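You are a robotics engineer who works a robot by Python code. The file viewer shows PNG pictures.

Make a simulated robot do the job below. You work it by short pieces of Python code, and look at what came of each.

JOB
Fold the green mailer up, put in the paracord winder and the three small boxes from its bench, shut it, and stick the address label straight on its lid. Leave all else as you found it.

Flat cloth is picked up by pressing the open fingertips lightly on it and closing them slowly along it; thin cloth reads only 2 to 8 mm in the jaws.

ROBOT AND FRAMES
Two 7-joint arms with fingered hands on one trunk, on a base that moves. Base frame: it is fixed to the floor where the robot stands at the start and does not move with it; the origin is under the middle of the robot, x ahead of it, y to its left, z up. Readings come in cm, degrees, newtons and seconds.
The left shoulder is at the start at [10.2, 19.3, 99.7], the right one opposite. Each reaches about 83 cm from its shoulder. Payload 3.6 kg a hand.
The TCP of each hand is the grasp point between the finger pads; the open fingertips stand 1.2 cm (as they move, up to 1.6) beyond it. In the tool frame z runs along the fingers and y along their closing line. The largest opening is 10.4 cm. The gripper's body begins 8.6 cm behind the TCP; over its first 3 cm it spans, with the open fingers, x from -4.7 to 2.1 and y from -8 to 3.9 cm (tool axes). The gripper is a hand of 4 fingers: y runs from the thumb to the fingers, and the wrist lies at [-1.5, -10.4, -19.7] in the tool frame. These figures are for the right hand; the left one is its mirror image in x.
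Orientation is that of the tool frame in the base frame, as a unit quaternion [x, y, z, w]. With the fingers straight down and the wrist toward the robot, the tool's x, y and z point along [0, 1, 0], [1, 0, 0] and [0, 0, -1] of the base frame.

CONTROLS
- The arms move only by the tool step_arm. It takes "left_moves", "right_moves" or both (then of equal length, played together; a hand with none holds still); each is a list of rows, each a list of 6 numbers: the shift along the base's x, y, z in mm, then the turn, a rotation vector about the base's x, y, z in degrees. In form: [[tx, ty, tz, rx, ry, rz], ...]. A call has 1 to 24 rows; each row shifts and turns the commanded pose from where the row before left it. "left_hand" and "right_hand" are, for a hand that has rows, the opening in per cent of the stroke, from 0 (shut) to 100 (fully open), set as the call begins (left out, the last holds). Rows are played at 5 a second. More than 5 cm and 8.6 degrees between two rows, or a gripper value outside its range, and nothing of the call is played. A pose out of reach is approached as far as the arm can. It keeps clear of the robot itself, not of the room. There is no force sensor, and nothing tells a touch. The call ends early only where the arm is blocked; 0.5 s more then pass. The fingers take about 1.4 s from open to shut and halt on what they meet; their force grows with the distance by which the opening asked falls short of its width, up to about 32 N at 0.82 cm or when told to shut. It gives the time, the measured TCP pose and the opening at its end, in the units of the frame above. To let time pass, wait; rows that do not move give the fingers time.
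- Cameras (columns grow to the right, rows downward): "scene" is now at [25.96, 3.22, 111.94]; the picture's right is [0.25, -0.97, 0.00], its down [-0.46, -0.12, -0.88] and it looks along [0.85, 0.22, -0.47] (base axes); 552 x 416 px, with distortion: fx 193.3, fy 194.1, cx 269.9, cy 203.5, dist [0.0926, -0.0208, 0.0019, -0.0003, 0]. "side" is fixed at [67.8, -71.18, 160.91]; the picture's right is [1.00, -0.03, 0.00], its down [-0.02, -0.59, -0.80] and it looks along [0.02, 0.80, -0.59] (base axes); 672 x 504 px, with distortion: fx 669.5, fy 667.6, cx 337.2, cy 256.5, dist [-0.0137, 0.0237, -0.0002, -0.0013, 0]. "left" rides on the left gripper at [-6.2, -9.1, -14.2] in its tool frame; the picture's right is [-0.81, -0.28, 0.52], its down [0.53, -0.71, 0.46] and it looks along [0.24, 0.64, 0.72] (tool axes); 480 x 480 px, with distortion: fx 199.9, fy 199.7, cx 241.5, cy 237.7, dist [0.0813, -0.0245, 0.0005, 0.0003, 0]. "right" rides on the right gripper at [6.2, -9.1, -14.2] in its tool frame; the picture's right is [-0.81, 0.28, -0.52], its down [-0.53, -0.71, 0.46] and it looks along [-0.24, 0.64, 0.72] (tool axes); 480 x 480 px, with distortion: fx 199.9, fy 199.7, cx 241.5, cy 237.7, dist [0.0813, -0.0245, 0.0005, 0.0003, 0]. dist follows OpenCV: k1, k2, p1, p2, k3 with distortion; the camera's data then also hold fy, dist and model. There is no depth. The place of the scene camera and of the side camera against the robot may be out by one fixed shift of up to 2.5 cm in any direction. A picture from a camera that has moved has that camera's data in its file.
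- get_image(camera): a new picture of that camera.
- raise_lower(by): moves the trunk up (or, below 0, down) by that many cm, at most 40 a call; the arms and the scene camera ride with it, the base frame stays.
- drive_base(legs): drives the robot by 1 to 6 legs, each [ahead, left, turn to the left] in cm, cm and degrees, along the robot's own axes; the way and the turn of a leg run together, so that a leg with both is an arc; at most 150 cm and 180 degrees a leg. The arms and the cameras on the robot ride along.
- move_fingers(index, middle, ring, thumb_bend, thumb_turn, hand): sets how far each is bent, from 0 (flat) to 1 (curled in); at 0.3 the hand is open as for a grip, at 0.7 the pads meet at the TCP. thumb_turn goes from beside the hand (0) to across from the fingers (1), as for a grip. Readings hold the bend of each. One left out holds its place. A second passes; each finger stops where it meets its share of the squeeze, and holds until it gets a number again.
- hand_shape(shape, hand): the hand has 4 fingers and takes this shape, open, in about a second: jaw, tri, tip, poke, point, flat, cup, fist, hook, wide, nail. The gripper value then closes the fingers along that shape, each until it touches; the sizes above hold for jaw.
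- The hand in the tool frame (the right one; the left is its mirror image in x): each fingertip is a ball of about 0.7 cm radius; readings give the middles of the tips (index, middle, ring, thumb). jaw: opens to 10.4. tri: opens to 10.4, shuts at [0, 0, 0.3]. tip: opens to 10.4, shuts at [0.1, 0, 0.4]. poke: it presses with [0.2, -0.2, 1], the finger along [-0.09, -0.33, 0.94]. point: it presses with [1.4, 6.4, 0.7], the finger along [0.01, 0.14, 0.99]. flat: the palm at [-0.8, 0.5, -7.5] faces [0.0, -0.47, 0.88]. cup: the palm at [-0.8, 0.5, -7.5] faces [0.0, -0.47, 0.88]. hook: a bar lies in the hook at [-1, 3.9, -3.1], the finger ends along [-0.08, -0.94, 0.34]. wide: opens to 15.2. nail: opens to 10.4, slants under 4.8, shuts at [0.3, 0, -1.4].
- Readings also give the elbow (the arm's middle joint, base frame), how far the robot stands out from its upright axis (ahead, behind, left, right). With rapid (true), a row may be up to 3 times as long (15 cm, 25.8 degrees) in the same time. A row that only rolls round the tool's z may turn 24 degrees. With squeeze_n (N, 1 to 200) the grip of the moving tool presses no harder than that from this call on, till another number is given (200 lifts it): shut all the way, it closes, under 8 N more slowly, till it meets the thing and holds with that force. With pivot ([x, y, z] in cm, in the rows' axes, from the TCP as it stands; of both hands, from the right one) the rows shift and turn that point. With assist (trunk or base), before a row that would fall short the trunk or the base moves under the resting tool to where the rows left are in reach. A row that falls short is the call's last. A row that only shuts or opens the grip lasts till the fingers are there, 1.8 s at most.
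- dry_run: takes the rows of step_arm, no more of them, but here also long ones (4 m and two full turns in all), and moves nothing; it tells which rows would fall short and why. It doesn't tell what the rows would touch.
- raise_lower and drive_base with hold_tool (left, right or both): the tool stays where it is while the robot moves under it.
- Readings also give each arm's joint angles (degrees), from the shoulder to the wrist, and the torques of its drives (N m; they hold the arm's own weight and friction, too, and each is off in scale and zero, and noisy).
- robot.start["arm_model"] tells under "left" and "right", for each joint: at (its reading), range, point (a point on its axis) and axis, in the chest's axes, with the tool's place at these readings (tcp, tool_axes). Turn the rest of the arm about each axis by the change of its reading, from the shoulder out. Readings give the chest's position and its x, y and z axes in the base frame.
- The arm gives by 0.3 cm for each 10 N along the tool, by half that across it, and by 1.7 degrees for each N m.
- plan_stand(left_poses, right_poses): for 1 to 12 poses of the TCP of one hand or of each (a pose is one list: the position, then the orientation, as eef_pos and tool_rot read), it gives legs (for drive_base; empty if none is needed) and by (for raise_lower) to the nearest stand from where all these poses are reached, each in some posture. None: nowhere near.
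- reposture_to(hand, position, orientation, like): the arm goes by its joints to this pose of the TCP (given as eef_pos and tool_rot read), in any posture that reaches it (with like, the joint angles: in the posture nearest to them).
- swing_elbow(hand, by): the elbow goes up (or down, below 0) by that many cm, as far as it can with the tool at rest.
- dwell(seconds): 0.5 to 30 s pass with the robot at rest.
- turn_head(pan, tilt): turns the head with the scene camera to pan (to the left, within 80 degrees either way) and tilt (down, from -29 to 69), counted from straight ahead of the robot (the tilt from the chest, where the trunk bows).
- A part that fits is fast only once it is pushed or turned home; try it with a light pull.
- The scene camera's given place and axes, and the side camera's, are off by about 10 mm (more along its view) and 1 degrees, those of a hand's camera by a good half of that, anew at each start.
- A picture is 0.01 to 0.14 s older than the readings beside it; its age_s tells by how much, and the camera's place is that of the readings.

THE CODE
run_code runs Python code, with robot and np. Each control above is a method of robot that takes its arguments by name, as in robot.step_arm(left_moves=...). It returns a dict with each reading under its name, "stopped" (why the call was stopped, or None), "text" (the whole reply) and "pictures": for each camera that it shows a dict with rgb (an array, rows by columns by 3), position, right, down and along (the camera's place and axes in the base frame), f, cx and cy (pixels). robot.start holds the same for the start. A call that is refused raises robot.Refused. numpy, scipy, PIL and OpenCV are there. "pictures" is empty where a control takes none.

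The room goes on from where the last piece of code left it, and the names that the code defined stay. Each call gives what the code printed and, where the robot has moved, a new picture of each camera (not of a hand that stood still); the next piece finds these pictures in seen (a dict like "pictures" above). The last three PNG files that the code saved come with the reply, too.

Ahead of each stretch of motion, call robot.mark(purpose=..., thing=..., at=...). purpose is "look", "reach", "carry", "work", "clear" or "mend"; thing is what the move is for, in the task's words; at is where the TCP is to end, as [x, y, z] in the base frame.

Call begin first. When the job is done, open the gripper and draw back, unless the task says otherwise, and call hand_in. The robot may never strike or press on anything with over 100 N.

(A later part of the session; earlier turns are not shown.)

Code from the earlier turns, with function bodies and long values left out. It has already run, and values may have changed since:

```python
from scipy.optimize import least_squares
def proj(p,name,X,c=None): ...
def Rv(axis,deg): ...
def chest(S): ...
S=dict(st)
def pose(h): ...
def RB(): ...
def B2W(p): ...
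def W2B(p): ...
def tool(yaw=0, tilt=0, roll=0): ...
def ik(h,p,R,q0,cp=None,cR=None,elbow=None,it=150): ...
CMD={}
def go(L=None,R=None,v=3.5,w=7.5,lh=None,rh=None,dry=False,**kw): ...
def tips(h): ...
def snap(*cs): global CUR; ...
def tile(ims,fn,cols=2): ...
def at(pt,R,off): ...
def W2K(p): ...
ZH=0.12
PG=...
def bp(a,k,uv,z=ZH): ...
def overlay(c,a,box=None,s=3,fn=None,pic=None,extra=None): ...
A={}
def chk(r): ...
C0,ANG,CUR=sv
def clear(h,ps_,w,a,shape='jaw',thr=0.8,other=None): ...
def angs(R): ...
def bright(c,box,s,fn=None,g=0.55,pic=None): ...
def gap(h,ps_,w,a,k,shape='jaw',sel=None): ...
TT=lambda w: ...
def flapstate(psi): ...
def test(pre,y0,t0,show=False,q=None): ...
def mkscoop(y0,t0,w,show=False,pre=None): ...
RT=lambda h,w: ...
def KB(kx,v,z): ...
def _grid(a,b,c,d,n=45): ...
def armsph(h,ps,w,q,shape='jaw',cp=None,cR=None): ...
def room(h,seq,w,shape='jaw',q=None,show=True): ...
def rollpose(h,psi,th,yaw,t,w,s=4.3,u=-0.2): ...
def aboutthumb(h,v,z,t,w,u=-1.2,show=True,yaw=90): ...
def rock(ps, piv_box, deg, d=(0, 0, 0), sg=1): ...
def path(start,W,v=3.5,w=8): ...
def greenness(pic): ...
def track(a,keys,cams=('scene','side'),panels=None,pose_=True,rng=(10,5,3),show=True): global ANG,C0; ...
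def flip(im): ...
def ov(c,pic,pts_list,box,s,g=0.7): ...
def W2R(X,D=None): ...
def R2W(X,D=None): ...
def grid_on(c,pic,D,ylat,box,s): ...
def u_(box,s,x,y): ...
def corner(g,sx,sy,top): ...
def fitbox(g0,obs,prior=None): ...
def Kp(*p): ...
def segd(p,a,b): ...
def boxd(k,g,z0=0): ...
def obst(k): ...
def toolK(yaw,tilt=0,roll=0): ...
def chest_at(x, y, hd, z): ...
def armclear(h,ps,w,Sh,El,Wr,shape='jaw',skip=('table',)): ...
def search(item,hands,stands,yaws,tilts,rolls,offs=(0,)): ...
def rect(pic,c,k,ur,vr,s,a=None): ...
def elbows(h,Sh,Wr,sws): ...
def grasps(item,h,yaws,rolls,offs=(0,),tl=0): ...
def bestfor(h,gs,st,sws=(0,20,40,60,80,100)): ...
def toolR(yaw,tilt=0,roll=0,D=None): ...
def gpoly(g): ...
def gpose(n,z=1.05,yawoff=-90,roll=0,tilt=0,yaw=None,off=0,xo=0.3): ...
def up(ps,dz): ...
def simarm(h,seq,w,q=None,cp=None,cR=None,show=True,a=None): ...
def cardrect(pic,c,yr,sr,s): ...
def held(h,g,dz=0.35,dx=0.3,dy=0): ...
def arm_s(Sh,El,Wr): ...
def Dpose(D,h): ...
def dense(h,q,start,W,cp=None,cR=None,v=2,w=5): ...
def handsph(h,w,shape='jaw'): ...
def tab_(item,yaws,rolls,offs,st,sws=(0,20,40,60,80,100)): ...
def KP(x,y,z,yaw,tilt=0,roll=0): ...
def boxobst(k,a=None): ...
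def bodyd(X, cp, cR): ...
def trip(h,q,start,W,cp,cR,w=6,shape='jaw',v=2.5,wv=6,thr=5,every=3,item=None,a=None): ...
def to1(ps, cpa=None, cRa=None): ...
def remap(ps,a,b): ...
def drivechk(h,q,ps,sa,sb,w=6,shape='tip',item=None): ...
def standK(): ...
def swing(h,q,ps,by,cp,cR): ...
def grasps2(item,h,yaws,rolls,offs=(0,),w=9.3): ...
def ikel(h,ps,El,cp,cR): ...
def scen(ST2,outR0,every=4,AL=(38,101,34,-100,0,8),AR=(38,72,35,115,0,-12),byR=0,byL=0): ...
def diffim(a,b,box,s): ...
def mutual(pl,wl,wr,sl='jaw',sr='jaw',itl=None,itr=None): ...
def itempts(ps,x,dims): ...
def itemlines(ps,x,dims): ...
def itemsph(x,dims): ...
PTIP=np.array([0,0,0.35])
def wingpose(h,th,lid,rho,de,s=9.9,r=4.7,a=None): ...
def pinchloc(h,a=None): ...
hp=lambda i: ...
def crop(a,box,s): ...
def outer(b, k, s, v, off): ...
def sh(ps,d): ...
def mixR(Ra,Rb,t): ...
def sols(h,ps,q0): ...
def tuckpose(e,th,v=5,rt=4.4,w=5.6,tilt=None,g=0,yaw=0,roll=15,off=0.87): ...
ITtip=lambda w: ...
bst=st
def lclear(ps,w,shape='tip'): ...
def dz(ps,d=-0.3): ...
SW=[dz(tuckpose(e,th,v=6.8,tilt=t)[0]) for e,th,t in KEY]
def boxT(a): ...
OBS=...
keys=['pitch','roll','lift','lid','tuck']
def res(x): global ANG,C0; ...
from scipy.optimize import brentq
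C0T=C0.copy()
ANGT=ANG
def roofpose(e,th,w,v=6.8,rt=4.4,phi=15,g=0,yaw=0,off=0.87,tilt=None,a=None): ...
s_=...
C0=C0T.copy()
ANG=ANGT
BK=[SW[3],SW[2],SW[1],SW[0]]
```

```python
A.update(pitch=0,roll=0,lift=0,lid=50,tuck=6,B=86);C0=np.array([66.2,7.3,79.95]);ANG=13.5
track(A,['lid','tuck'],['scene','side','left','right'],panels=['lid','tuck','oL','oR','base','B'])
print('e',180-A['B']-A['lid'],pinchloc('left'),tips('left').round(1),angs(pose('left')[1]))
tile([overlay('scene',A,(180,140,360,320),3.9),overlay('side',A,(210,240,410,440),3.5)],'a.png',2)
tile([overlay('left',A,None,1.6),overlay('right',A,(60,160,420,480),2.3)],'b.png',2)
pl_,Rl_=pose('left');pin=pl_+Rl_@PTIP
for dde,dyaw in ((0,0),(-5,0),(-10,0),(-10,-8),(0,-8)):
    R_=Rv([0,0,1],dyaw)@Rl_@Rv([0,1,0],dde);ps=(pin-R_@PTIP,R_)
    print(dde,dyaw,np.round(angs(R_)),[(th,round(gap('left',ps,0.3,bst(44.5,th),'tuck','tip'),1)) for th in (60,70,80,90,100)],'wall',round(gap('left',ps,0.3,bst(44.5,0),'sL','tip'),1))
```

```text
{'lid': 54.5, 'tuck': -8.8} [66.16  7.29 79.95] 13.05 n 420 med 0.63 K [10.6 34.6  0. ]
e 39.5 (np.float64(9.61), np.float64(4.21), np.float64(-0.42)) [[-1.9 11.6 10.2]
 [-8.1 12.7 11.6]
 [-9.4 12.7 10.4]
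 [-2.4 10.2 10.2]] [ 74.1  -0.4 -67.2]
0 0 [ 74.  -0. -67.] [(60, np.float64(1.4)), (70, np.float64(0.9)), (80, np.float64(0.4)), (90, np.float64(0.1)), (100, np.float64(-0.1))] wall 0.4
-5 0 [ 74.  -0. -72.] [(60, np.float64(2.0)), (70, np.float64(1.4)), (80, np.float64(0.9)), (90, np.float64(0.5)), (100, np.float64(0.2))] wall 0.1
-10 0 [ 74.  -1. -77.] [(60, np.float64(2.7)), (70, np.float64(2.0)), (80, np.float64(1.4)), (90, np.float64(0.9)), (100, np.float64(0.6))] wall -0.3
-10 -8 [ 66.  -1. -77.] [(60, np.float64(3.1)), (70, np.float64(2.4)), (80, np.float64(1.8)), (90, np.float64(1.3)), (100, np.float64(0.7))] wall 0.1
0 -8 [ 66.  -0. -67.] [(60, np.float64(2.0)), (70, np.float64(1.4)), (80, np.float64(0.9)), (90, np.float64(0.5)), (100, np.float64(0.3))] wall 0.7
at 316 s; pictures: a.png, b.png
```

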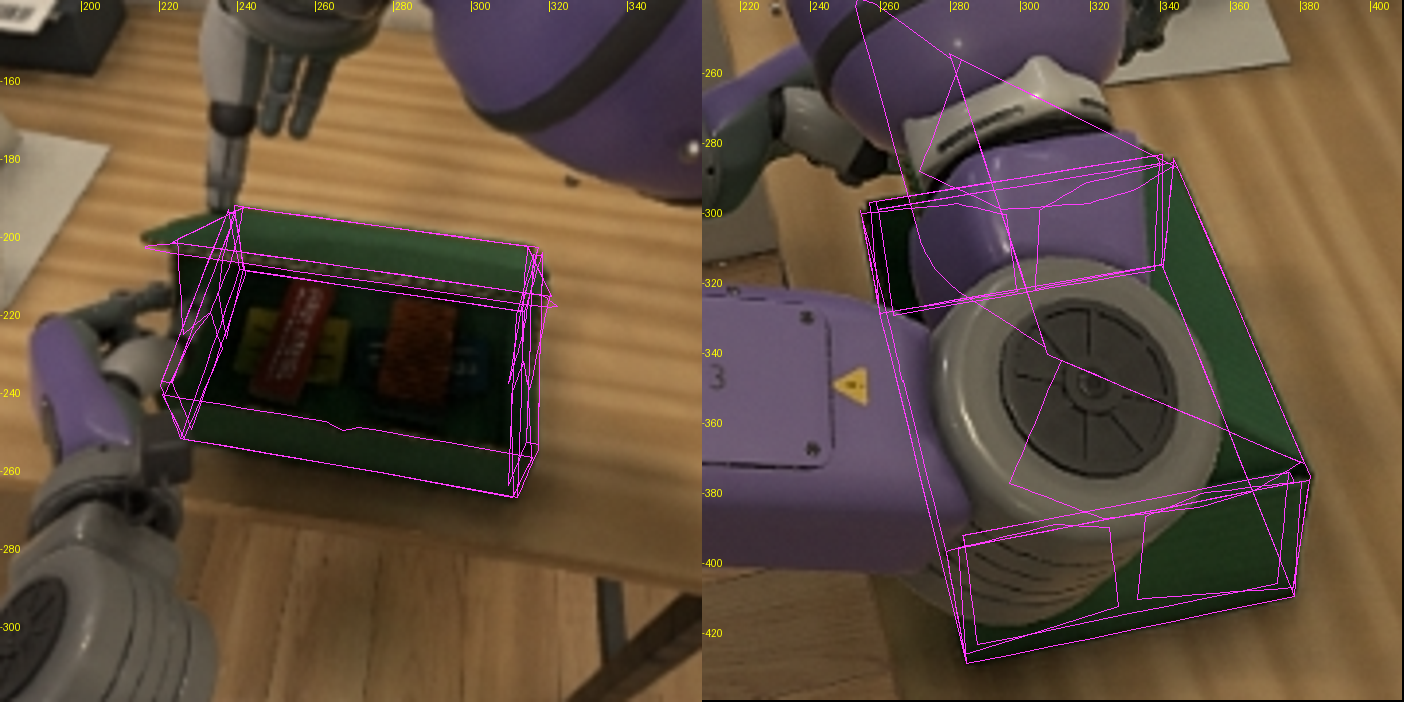

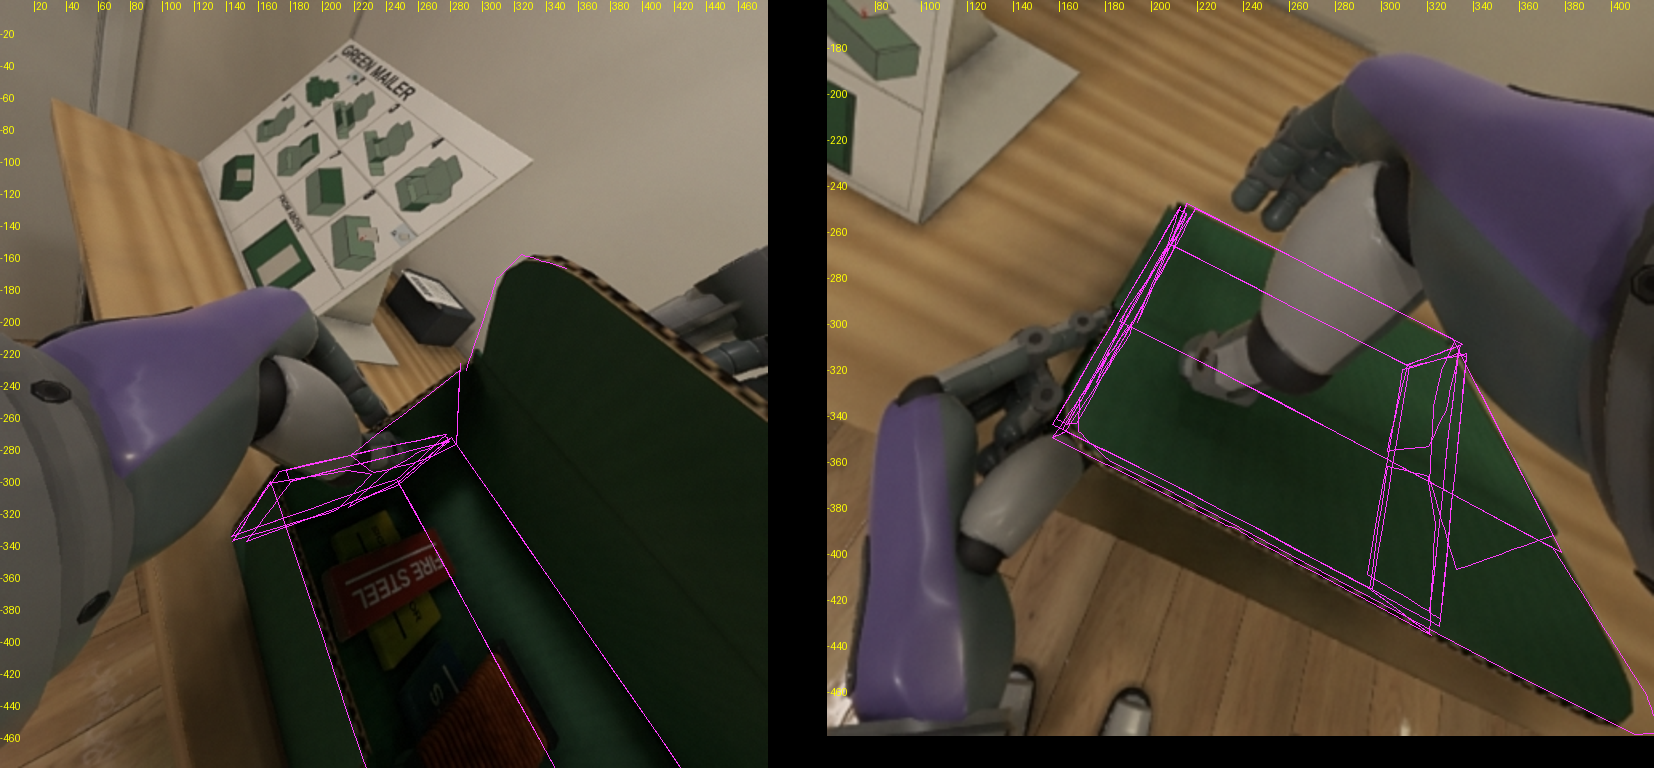

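```python
A.update(lid=50,tuck=4)
tile([bright('left',(240,140,360,260),5,None,0.6),bright('right',(340,360,440,480),5,None,0.7),bright('right',(150,230,250,370),4.3,None,0.6)],'a.png',3)
for c in ('left','right','scene'): print(c,proj(CUR[c],c,B2W(bp(A,'lid',[(29,10.45),(29,-10.45),(14.65,10.45)]))).round(1).tolist())
```

```text
left [[301.0, 218.4], [-4930.0, -5013.3], [284.9, 277.5]]
right [[191.0, 290.0], [386.3, 392.0], [219.9, 250.0]]
scene [[224.2, 196.4], [321.8, 210.2], [242.1, 192.7]]
at 316 s; pictures: a.png
```

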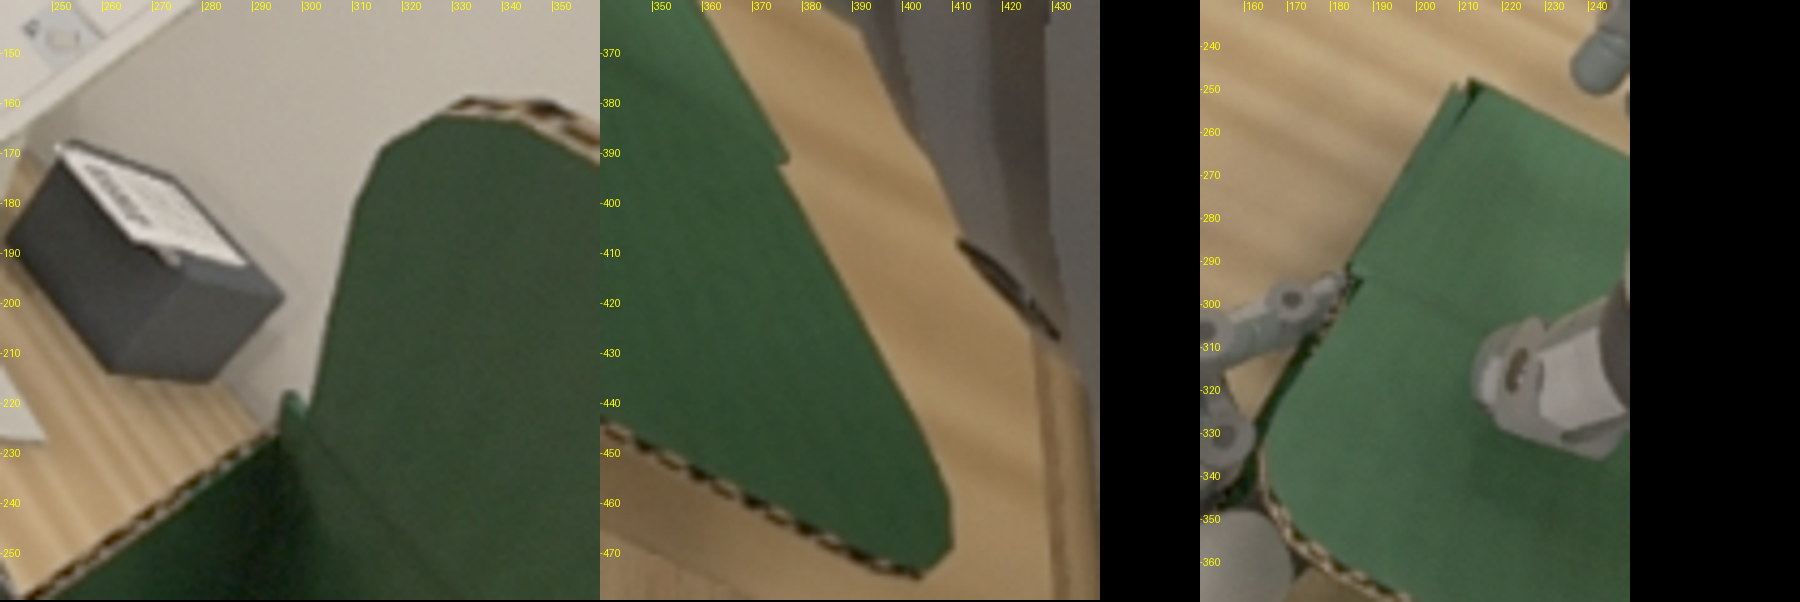

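```python
def ptfit(OBS,keys,x0=None,prior=0.0):
    global C0,ANG
    xs=np.r_[C0[:2],ANG,[A[k] for k in keys]]
    def res(x):
        global C0,ANG
        C0=np.array([x[0],x[1],79.95]);ANG=x[2];b=dict(A,**dict(zip(keys,x[3:])))
        return np.r_[np.concatenate([proj(CUR[c],c,B2W(bp(b,k,m)))[0]-px for c,k,m,px in OBS]),prior*(x-xs)]
    s_=least_squares(res,xs,loss='soft_l1');r_=res(s_.x);A.update(dict(zip(keys,s_.x[3:].round(1))));print(s_.x.round(2),r_[:2*len(OBS)].round(1))
ptfit([('right','lid',(29,10.45),(183.5,293)),('right','lid',(29,-10.45),(377.5,391.5)),('right','B',(14.65,11.2),(212.5,247.5)),('left','lid',(29,10.45),(297.5,218.5)),
('side','base',(7.4,-11.5),(378.5,410)),('side','base',(-7.4,-11.5),(284.5,429)),('right','tuck',(35.15,-9.5),(409.5,468)),('right','tuck',(35.15,9.5),(164.5,341))],['lid','tuck'])
print('e',180-A['B']-A['lid'],pinchloc('left'))
```

```text
[66.19  7.81 13.47 52.61 -4.3 ] [ 0.9 -0.5  0.  -0.2  0.6 -1.4 -8.2 -0.4  0.7 -3.   1.6 -2.4  8.6  2.  -0.2 -0.1]
e 41.4 (np.float64(9.52), np.float64(4.57), np.float64(0.07))
at 316 s; pictures: none, as the robot has not moved
```

```python
C0=np.array([66.2,7.7,79.95]);ANG=13.4;A.update(lid=51,tuck=1);E0=43
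cp,cR=chest(S);PH=32;V=7.6
ps0,b,t,l=roofpose(E0,0,14.6,v=V,phi=PH);print(t,l)
nl=np.array([np.sin(np.radians(E0)),0,np.cos(np.radians(E0))])
PRE=dz(sh(ps0,nl*3.3));print(W2B(PRE[0]))
q=trip('right',S['right_joint angles'],CMD['right'],[PRE],cp,cR,w=5.6,shape='jaw',v=1.5,wv=7,every=1,a=A)
print(clear('right',PRE,15.2,A,'jaw',3))
KEY=((43,2,0.0),(42.5,20,-0.1),(42,40,-0.1),(41.5,58,-0.1))
SW=[]
for e,th,g in KEY:
    ps,b,t,l=roofpose(e,th,14.6,v=V,phi=PH,g=g);SW.append(dz(ps));print(e,th,t,l,W2B(ps[0]).round(1),clear('right',ps,14.6,b,'jaw',0.8),mutual({'left':[CMD['left']],'right':[ps]},0.3,14.6,'tip','jaw'))
q=trip('right',q,PRE,SW,cp,cR,w=14.6,shape='jaw',v=1.5,wv=7,every=2,a=A,thr=-5)
```

```text
-38.9 [0.0, 2.7, 5.0, 'ringtip']
[ 2.71  8.19 17.09]
0 [11. 42. 21.] [  91   15  -59  109   47 -101   89]  el [ 2.  8. 28.] box/thtip:1.5
1 [12. 42. 20.] [  89   15  -57  105   50 -100   88]  el [ 2.  8. 27.] box/thtip:1.6
2 [12. 42. 19.] [ 88  15 -55 101  53 -98  88]  el [ 2.  8. 26.] box/thtip:1.8
3 [13. 43. 18.] [ 86  15 -53  97  56 -96  88]  el [ 1.  9. 26.] box/thtip:1.9
4 [13. 43. 18.] [ 85  14 -50  93  59 -95  87]  el [ 1.  9. 25.] box/ringtip:2.1
5 [14. 43. 17.] [ 83  13 -48  89  62 -93  86]  el [ 1.  9. 25.] box/ringtip:1.5
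worst {'box': (1.5, 'ringtip', 5)}

43 2 -38.4 [-0.0, 2.8, 5.0, 'ringtip'] [ 0.4  8.2 14.9] ringtip/lid:-0.0 thtip/tuck:0.0 midtip/lid:0.6 thumb/tuck:0.7 (6.6, 0, 'thbase', 'thtip')
42.5 20 -33.2 [-0.1, 2.8, 5.0, 'ringtip'] [-0.2  8.2 14.3] ringtip/lid:-0.1 thtip/tuck:0.0 thumb/tuck:0.3 midtip/lid:0.5 ring/lid:0.7 (5.2, 0, 'thbase', 'thtip')
42 40 -27.4 [-0.1, 2.5, 5.0, 'ringtip'] [-0.4  8.2 13.4] thumb/tuck:-0.1 ringtip/lid:-0.1 thtip/tuck:-0.0 midtip/lid:0.5 thbase/tuck:0.6 thbase/lid:0.6 ring/lid:0.6 thumb/lid:0.6 (3.7, 0, 'thbase', 'thtip')
41.5 58 -22.8 [-0.1, 1.9, 5.0, 'ringtip'] [-0.3  8.2 12.4] thumb/tuck:-0.5 thbase/tuck:-0.5 thbase/lid:-0.5 thtip/tuck:-0.4 thumb/lid:-0.4 ringtip/lid:-0.1 midtip/lid:0.5 ring/lid:0.6 (2.5, 0, 'thbase', 'thtip')
0 [13. 43. 16.] [ 82  14 -49  91  61 -93  87]  el [ 1.  9. 24.] 
2 [11. 43. 15.] [ 79  15 -50  94  59 -92  89]  el [-0.  8. 23.] 
4 [11. 43. 13.] [ 76  18 -54 104  48 -88  91]  el [-1.  7. 21.] 
5 [11. 43. 12.] [ 75  19 -56 106  43 -85  92]  el [-2.  6. 21.] 
worst {}
at 316 s; pictures: none, as the robot has not moved
```

```python
def show(e,th,w,phi,g=-0.1,rt=4.3,v=V):
    ps,b,t,l=roofpose(e,th,w,v=v,phi=phi,g=g,rt=rt);print(e,th,w,'tilt',t,l,W2B(ps[0]).round(1),clear('right',ps,w,b,'jaw',0.6),mutual({'left':[CMD['left']],'right':[ps]},0.3,w,'tip','jaw')[0]);return ps
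seq=[(43,2,14.6,32),(42.5,20,14.6,26),(42,38,14.6,20),(41.5,54,12.2,16),(41.5,68,10,14),(41.5,80,7.8,14),(41.5,86,5.8,14)]
q=trip('right',S['right_joint angles'],CMD['right'],[PRE],cp,cR,w=5.6,shape='jaw',v=1.5,wv=7,every=0,a=A,thr=-5)
for s_ in seq:
    ps=show(*s_);q=ik('right',*ps,q)[0];print('      ',q.round())
```

```text
worst {}
43 2 14.6 tilt -38.7 [-0.1, 2.7, 5.0, 'ringtip'] [ 0.4  8.2 14.8] ringtip/lid:-0.1 thtip/tuck:0.0 midtip/lid:0.5 6.6
       [ 79.  15. -50.  94.  60. -92.  89.]
42.5 20 14.6 tilt -34.3 [-0.1, 2.8, 4.9, 'ringtip'] [-0.2  8.1 14.1] ringtip/lid:-0.1 thtip/tuck:-0.0 midtip/lid:0.3 thumb/tuck:0.3 5.2
       [ 81.  14. -54.  95.  57. -94.  87.]
42 38 14.6 tilt -30.1 [-0.1, 2.5, 4.8, 'ringtip'] [-0.5  8.  13.2] ringtip/lid:-0.1 thumb/tuck:-0.0 thtip/tuck:0.0 midtip/lid:0.1 3.9
       [ 83.  13. -58.  96.  53. -96.  86.]
41.5 54 12.2 tilt -23.6 [-0.1, 4.5, 4.8, 'ringtip'] [-1.1  7.7 13.8] ringtip/lid:-0.1 thtip/tuck:-0.0 midtip/lid:0.0 thumb/tuck:0.1 idxtip/lid:0.5 2.8
       [ 85.  13. -61. 100.  49. -99.  88.]
41.5 68 10 tilt -16.5 [-0.1, 6.3, 4.8, 'ringtip'] [-1.5  7.5 14.3] ringtip/lid:-0.1 midtip/lid:-0.0 thtip/tuck:0.0 idxtip/lid:0.3 thumb/tuck:0.4 2.1
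       [  86.   13.  -64.  106.   43. -101.   90.]
41.5 80 7.8 tilt -7.2 [-0.1, 8.0, 4.8, 'ringtip'] [-2.1  7.5 14.5] ringtip/lid:-0.1 midtip/lid:-0.0 thtip/tuck:0.0 idxtip/lid:0.3 1.6
       [  86.   14.  -69.  112.   34. -101.   94.]
41.5 86 5.8 tilt 4.7 [-0.1, 10.1, 4.8, 'ringtip'] [-2.8  7.5 15. ] ringtip/lid:-0.1 midtip/lid:-0.1 thtip/tuck:-0.0 idxtip/lid:0.2 1.4
       [  86.   14.  -76.  119.   21. -104.   98.]
at 316 s; pictures: none, as the robot has not moved
```

```python
P1=dz(roofpose(43,0,14.6,v=V,phi=32,g=-0.05,rt=4.3)[0])
robot.mark(purpose='reach',thing="green mailer's lid hinge and tuck flap",at=[float(x) for x in P1[0]])
r=go(R=[PRE],v=1.5,w=7)
r=robot.hand_shape(shape='wide',hand='right');chk(r)
print(S['right_width'],S['right_fingertips'])
r=go(R=[P1],v=0.9,rh=96)
snap()
print(S['right_width'],S['right_fingertips'],S['right_joint angles'])
for h in ('left','right'): print(h,tips(h).round(1),W2B(pose(h)[0])-W2B(CMD[h][0]))
tile([overlay('scene',A,(180,140,360,320),3.9),bright('side',(210,220,410,440),3.2,None,0.7)],'a.png',2)
tile([overlay('left',A,None,1.6),overlay('right',A,(60,120,420,480),2.1)],'b.png',2)
```

```text
14.99 [[0.62, 8.18, -1.41], [-1.13, 8.09, -1.25], [-2.84, 8.17, -1.56], [-0.12, -8.33, -1.36]]
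14.66 [[0.59, 7.97, -1.18], [-1.13, 7.98, -1.03], [-2.81, 8.11, -1.49], [0.03, -8.0, -1.17]] [79.6, 14.9, -50.0, 93.7, 60.0, -91.6, 88.7]
left [[-2.  11.2 10.2]
 [-8.2 12.3 11.6]
 [-9.5 12.4 10.4]
 [-2.7  9.8 10.1]] [ 0.07  0.07 -0.1 ]
right [[ 7.6  8.1 10.9]
 [ 6.9  6.7 10.1]
 [ 6.7  5.1  9.6]
 [-5.1  7.6 20.7]] [0.02 0.04 0.3 ]
at 319 s; pictures: scene, right, side, a.png, b.png
```

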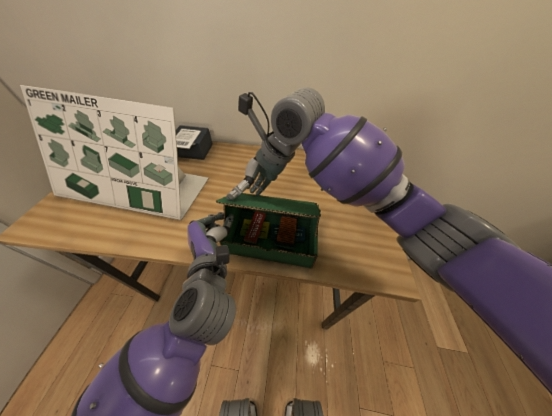

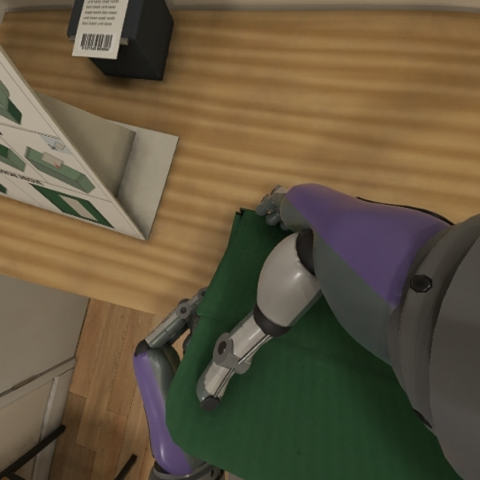

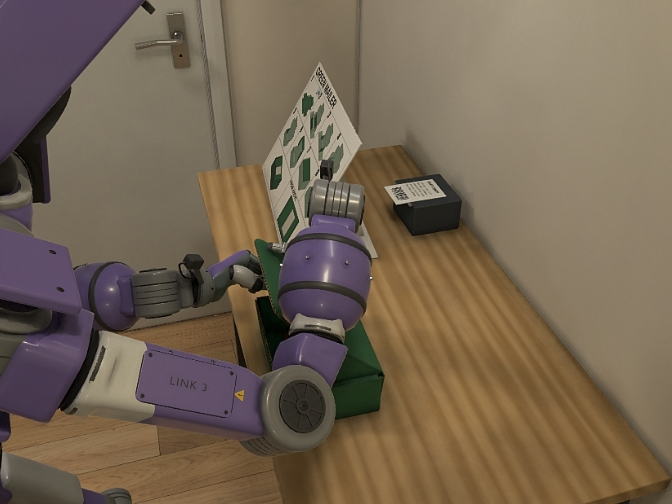

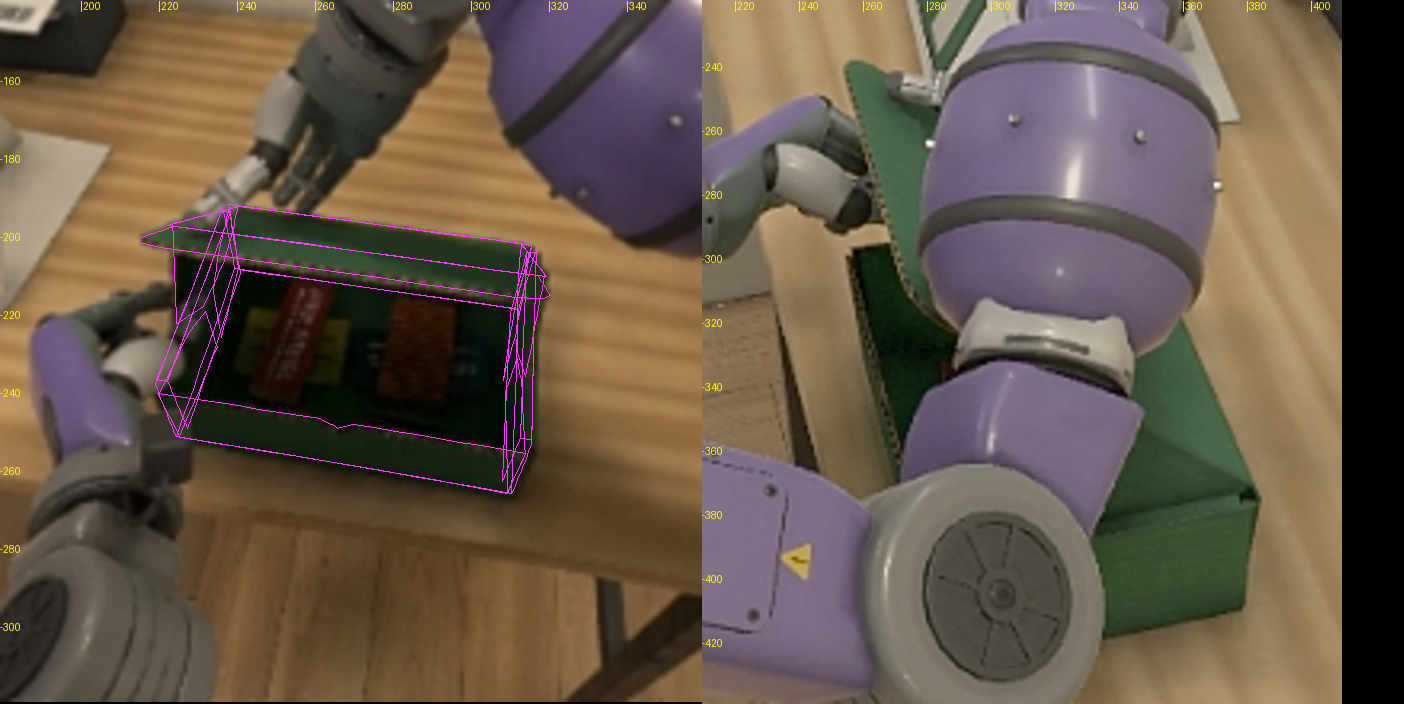

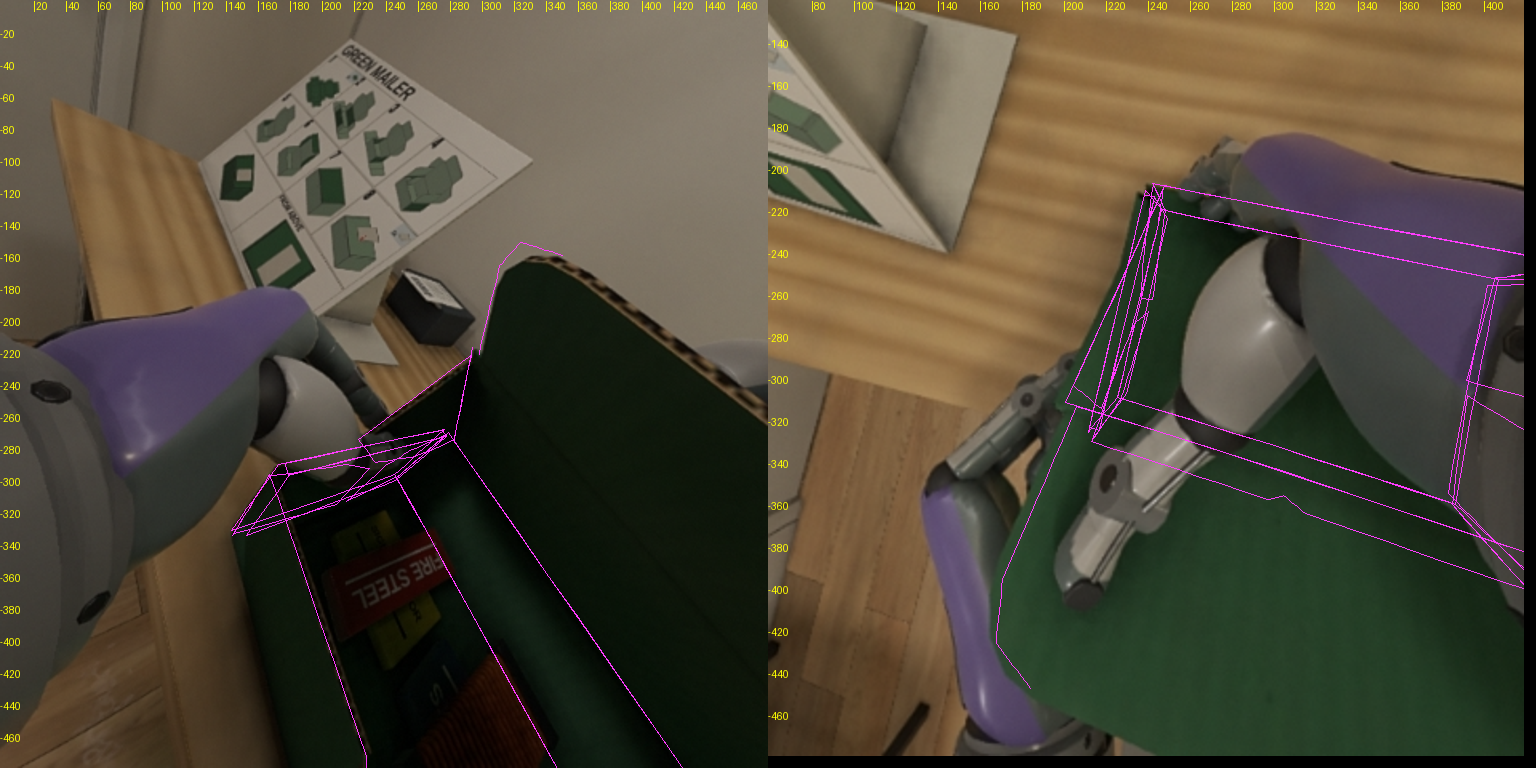

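```python
SW=[dz(roofpose(e,th,14.6,v=V,phi=ph,g=g,rt=4.3)[0]) for e,th,ph,g in ((43,4,31,-0.25),(42.5,22,26,-0.3),(42,40,20,-0.3))]
robot.mark(purpose='work',thing="green mailer's tuck flap",at=[float(x) for x in SW[-1][0]])
r=go(L=[CMD['left']]*3,R=SW,v=0.5,w=3.5,lh=0,squeeze_n=22)
snap()
print(S['right_width'],S['right_fingertips'],S['left_width'])
for h in ('left','right'): print(h,tips(h).round(1),W2B(pose(h)[0])-W2B(CMD[h][0]))
A.update(lid=52,tuck=30)
tile([overlay('scene',A,(180,140,360,320),3.9),overlay('side',A,(210,220,410,440),3.2)],'a.png',2)
tile([overlay('left',A,None,1.6),overlay('right',A,(60,120,420,480),2.1)],'b.png',2)
```

```text
14.8 [[0.65, 7.86, -1.07], [-1.03, 7.96, -1.11], [-2.7, 7.92, -1.4], [0.2, -8.33, -1.5]] 0.02
left [[-2.  11.1  9.9]
 [-8.2 12.3 11.4]
 [-9.4 12.3 10.2]
 [-2.5 10.   9.7]] [ 0.08  0.09 -0.42]
right [[ 7.   8.3 10.3]
 [ 6.8  6.7  9.8]
 [ 6.6  5.   9.6]
 [-6.8  7.8 18.8]] [0.23 0.09 0.58]
at 321 s; pictures: scene, right, left, side, a.png, b.png
```

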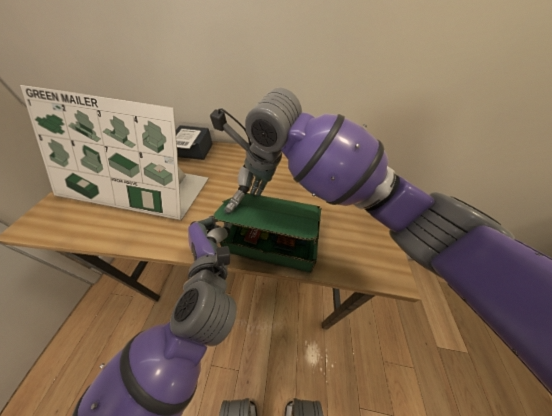

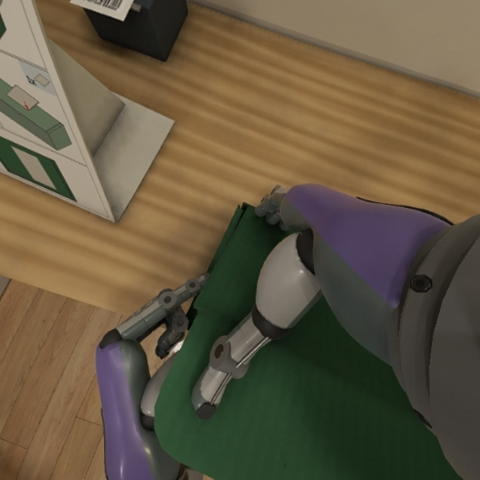

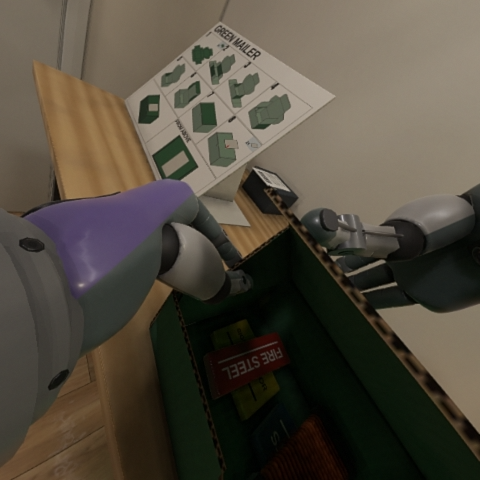

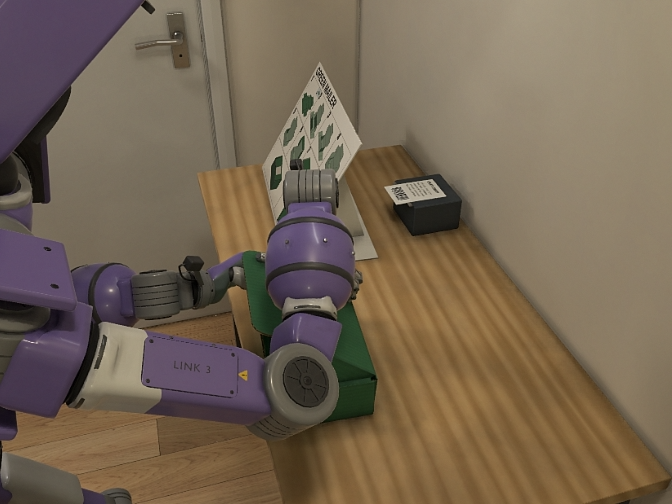

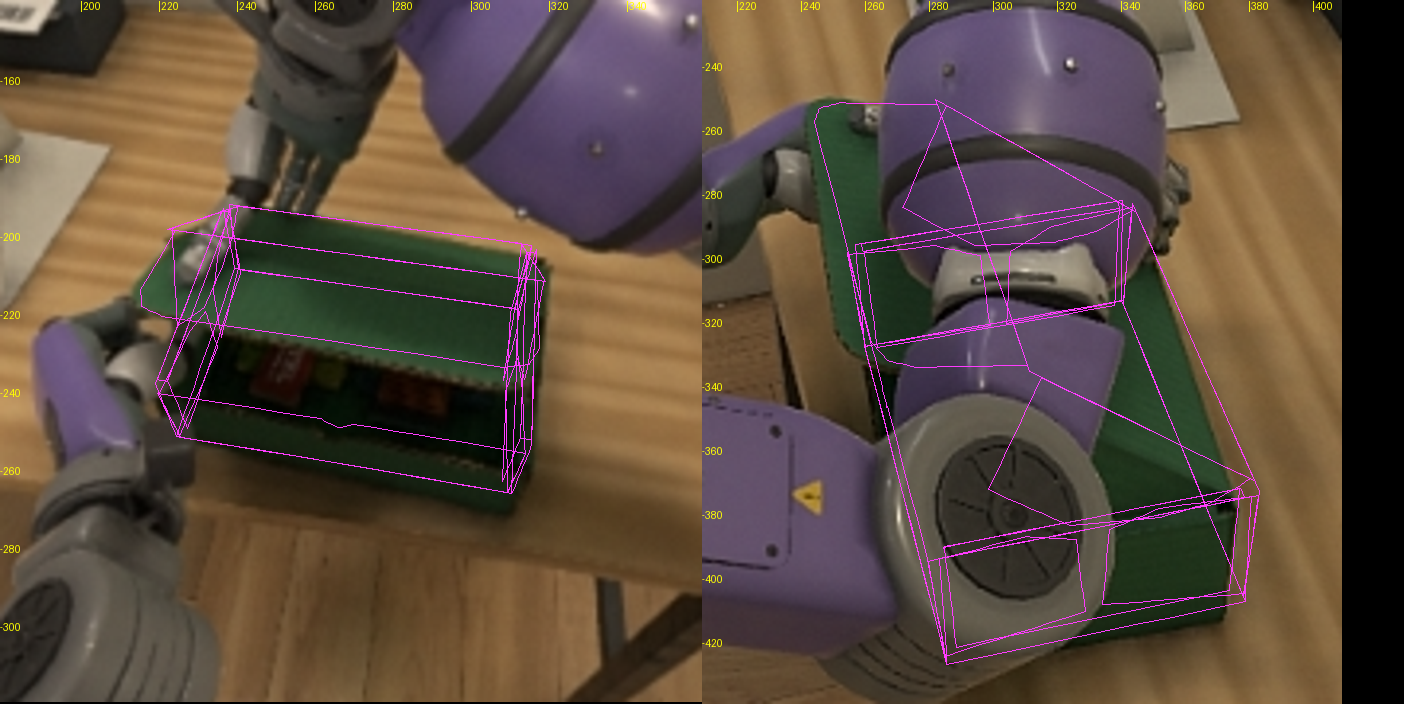

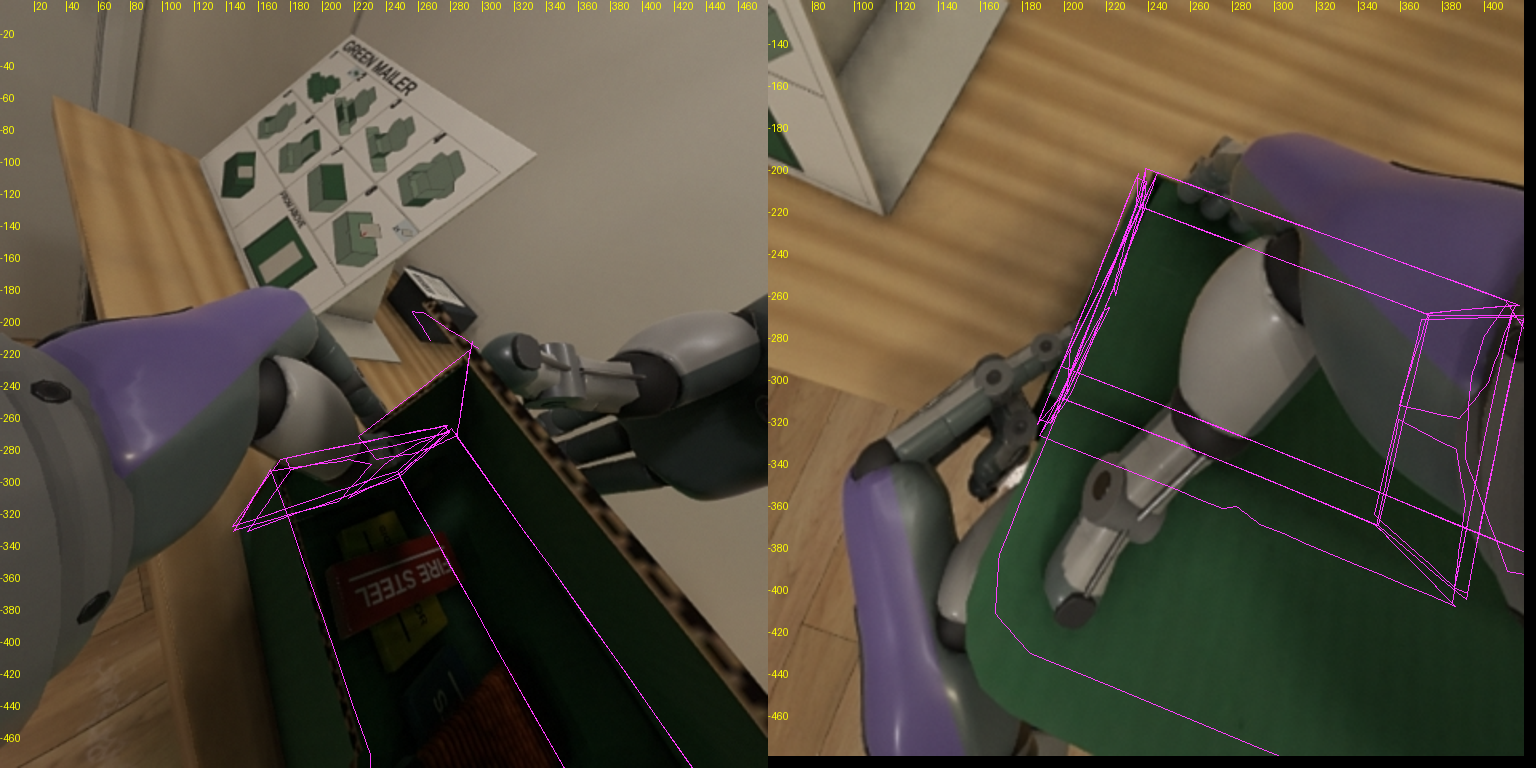

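```python
C0=np.array([65.8,7.0,79.95]);ANG=10;A.update(lid=54,tuck=22,pitch=0.5,roll=0.01)
track(A,['lid','tuck','pitch'],['scene','side','left','right'],panels=['lid','tuck','oL','oR','base','B'])
print('e',180-A['B']-A['lid'],pinchloc('left'),tips('right').round(1))
print(clear('left',pose('left'),0.3,A,'tip',0.8));print(clear('right',pose('right'),14.8,A,'jaw',1.0))
print('K corners',W2K(B2W(bp(A,'base',PG['base']))).round(1).tolist())
tile([overlay('scene',A,(180,140,360,320),3.9),overlay('side',A,(210,220,410,440),3.2)],'a.png',2)
tile([overlay('left',A,None,1.6),overlay('right',A,(60,120,420,480),2.1)],'b.png',2)
```

```text
{'lid': 55.3, 'tuck': 16.4, 'pitch': 0.6} [65.78  7.06 79.95] 9.65 n 309 med 0.49 K [10.2 34.5  0. ]
e 38.7 (np.float64(9.48), np.float64(4.56), np.float64(-0.46)) [[ 7.   9.3 10.3]
 [ 6.9  7.7  9.8]
 [ 6.8  6.   9.6]
 [-6.8  7.9 18.8]]
thtip/wL:-0.6 thumb/wL:-0.0 ring/sL:0.1 ring/oL:0.1 ringtip/sL:0.1 ringtip/oL:0.1 ring/iL:0.4 ringtip/iL:0.4 ring/eFL:0.6 idxtip/wL:0.6 ringtip/eFL:0.6 mid/wL:0.6 midtip/wL:0.7
thtip/tuck:-0.2 thumb/tuck:0.2 ringtip/lid:0.3 midtip/lid:0.5 idxtip/lid:1.0
K corners [[1.8, 23.7, 0.2], [3.9, 46.6, 0.2], [18.6, 45.3, 0.3], [16.5, 22.4, 0.3]]
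at 321 s; pictures: a.png, b.png
```

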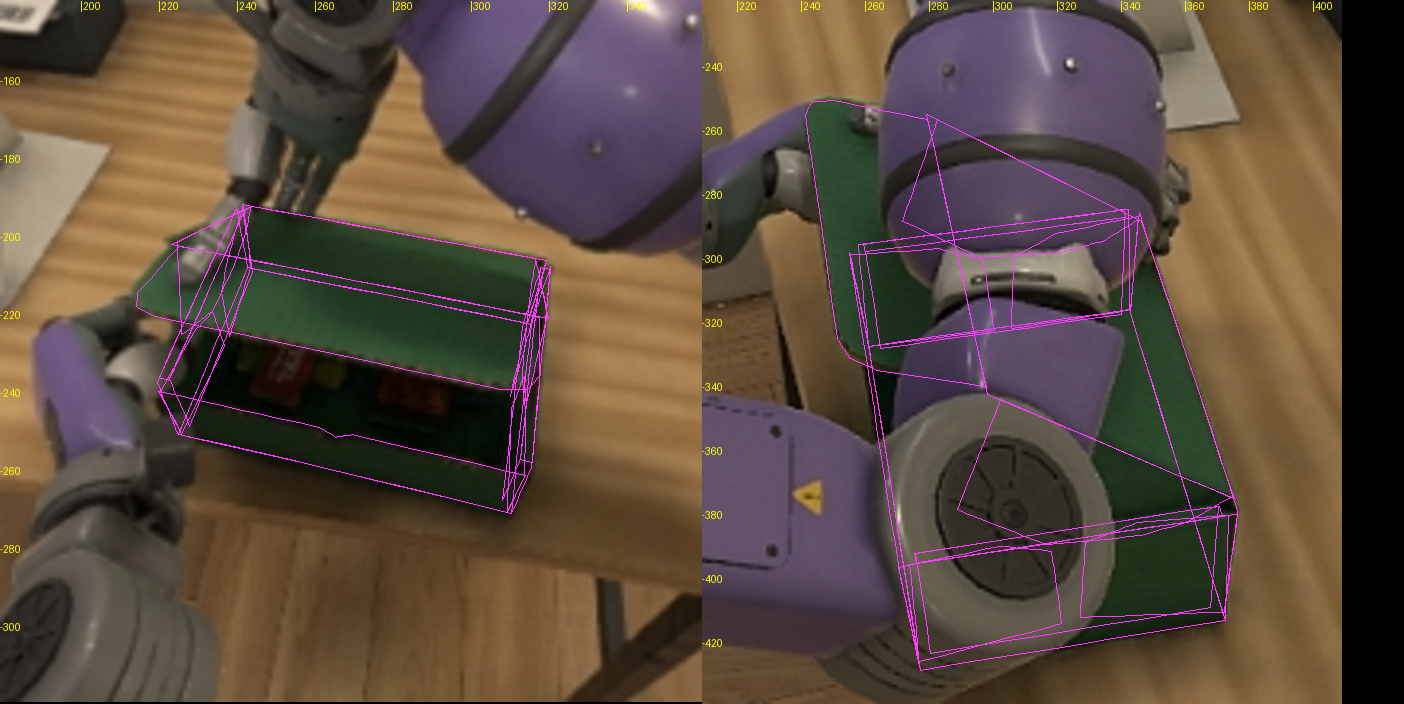

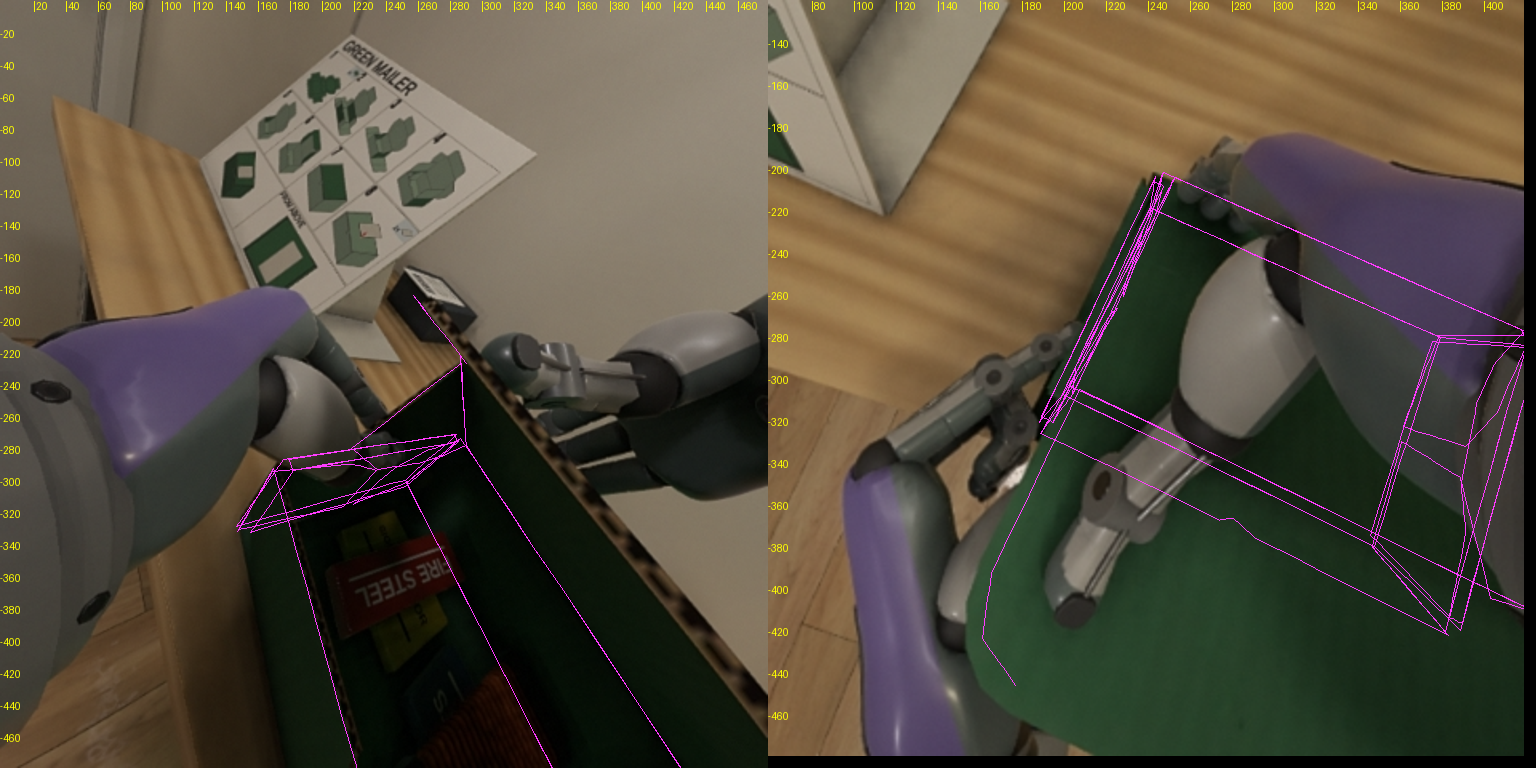

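```python
C0=C0+RB()@[0,0.4,0];A.update(pitch=0,roll=0)
def lturn(ps,dde=0,dyaw=0,d=(0,0,0)):
    pin=ps[0]+ps[1]@PTIP;R_=Rv([0,0,1],dyaw)@ps[1]@Rv([0,1,0],dde);return (pin+RB()@np.array(d,float)-R_@PTIP,R_)
L1=lturn(CMD['left'],-3,-2,(0.25,0,0.6));L1a=sh(L1,(0.05,0,-0.42))
def rp(e,th,w,phi,g=-0.35,rt=4.0,v=7.5,de=0.5,prn=True):
    ps,b,t,l=roofpose(e,th,w,v=v,phi=phi,g=g,rt=rt,off=0.87-de)
    if prn:
        p2=roofpose(e,th,w,v=v,phi=phi,g=0,rt=rt)[0]
        print(e,th,w,'tilt',t,l,W2B(ps[0]).round(1),clear('right',p2,w,b,'jaw',0.5),'mut',mutual({'left':[L1a],'right':[p2]},0.3,w,'tip','jaw')[0],'L/tuck %.1f'%gap('left',L1a,0.3,b,'tuck','tip'),'L/wall %.1f'%gap('left',L1a,0.3,b,'sL','tip'))
    return dz(ps)
print(W2B(CMD['right'][0]).round(1),angs(CMD['right'][1]))
for s_ in [(39,18,14.6,20),(41.5,38,14.6,17),(41.5,54,12.2,15),(41.5,68,10,14),(41.5,78,7.8,14),(41.5,84,5.8,14)]: rp(*s_)
```

```text
[-0.6  8.1 12.7] [ -6.7 -31.9  17.2]
39 18 14.6 tilt -31.9 [-0.3, 2.4, 4.7, 'ringtip'] [-0.6  7.9 13. ] thtip/tuck:-0.0 ringtip/lid:0.0 midtip/lid:0.3 thumb/tuck:0.4 mut 4.5 L/tuck 3.5 L/wall 0.4
41.5 38 14.6 tilt -30.3 [-0.4, 2.0, 4.7, 'ringtip'] [-0.4  7.8 12.5] thumb/tuck:-0.1 thtip/tuck:-0.0 ringtip/lid:0.0 midtip/lid:0.2 mut 3.9 L/tuck 2.5 L/wall 0.4
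41.5 54 12.2 tilt -24.7 [-0.4, 3.9, 4.7, 'ringtip'] [-0.8  7.6 13.2] thtip/tuck:-0.0 ringtip/lid:0.0 thumb/tuck:0.1 midtip/lid:0.1 mut 3.0 L/tuck 0.9 L/wall 0.4
41.5 68 10 tilt -18.3 [-0.3, 5.6, 4.7, 'ringtip'] [-1.1  7.4 13.8] thtip/tuck:-0.0 ringtip/lid:-0.0 midtip/lid:0.1 thumb/tuck:0.3 idxtip/lid:0.4 mut 2.3 L/tuck -0.0 L/wall 0.4
41.5 78 7.8 tilt -10.8 [-0.3, 7.3, 4.7, 'ringtip'] [-1.6  7.4 14.1] thtip/tuck:-0.0 ringtip/lid:-0.0 midtip/lid:0.1 idxtip/lid:0.4 mut 1.9 L/tuck -0.5 L/wall 0.4
41.5 84 5.8 tilt -0.7 [-0.3, 9.2, 4.7, 'ringtip'] [-2.3  7.4 14.6] thtip/tuck:-0.0 ringtip/lid:0.0 midtip/lid:0.1 idxtip/lid:0.3 mut 1.7 L/tuck -0.6 L/wall 0.4
at 321 s; pictures: none, as the robot has not moved
```

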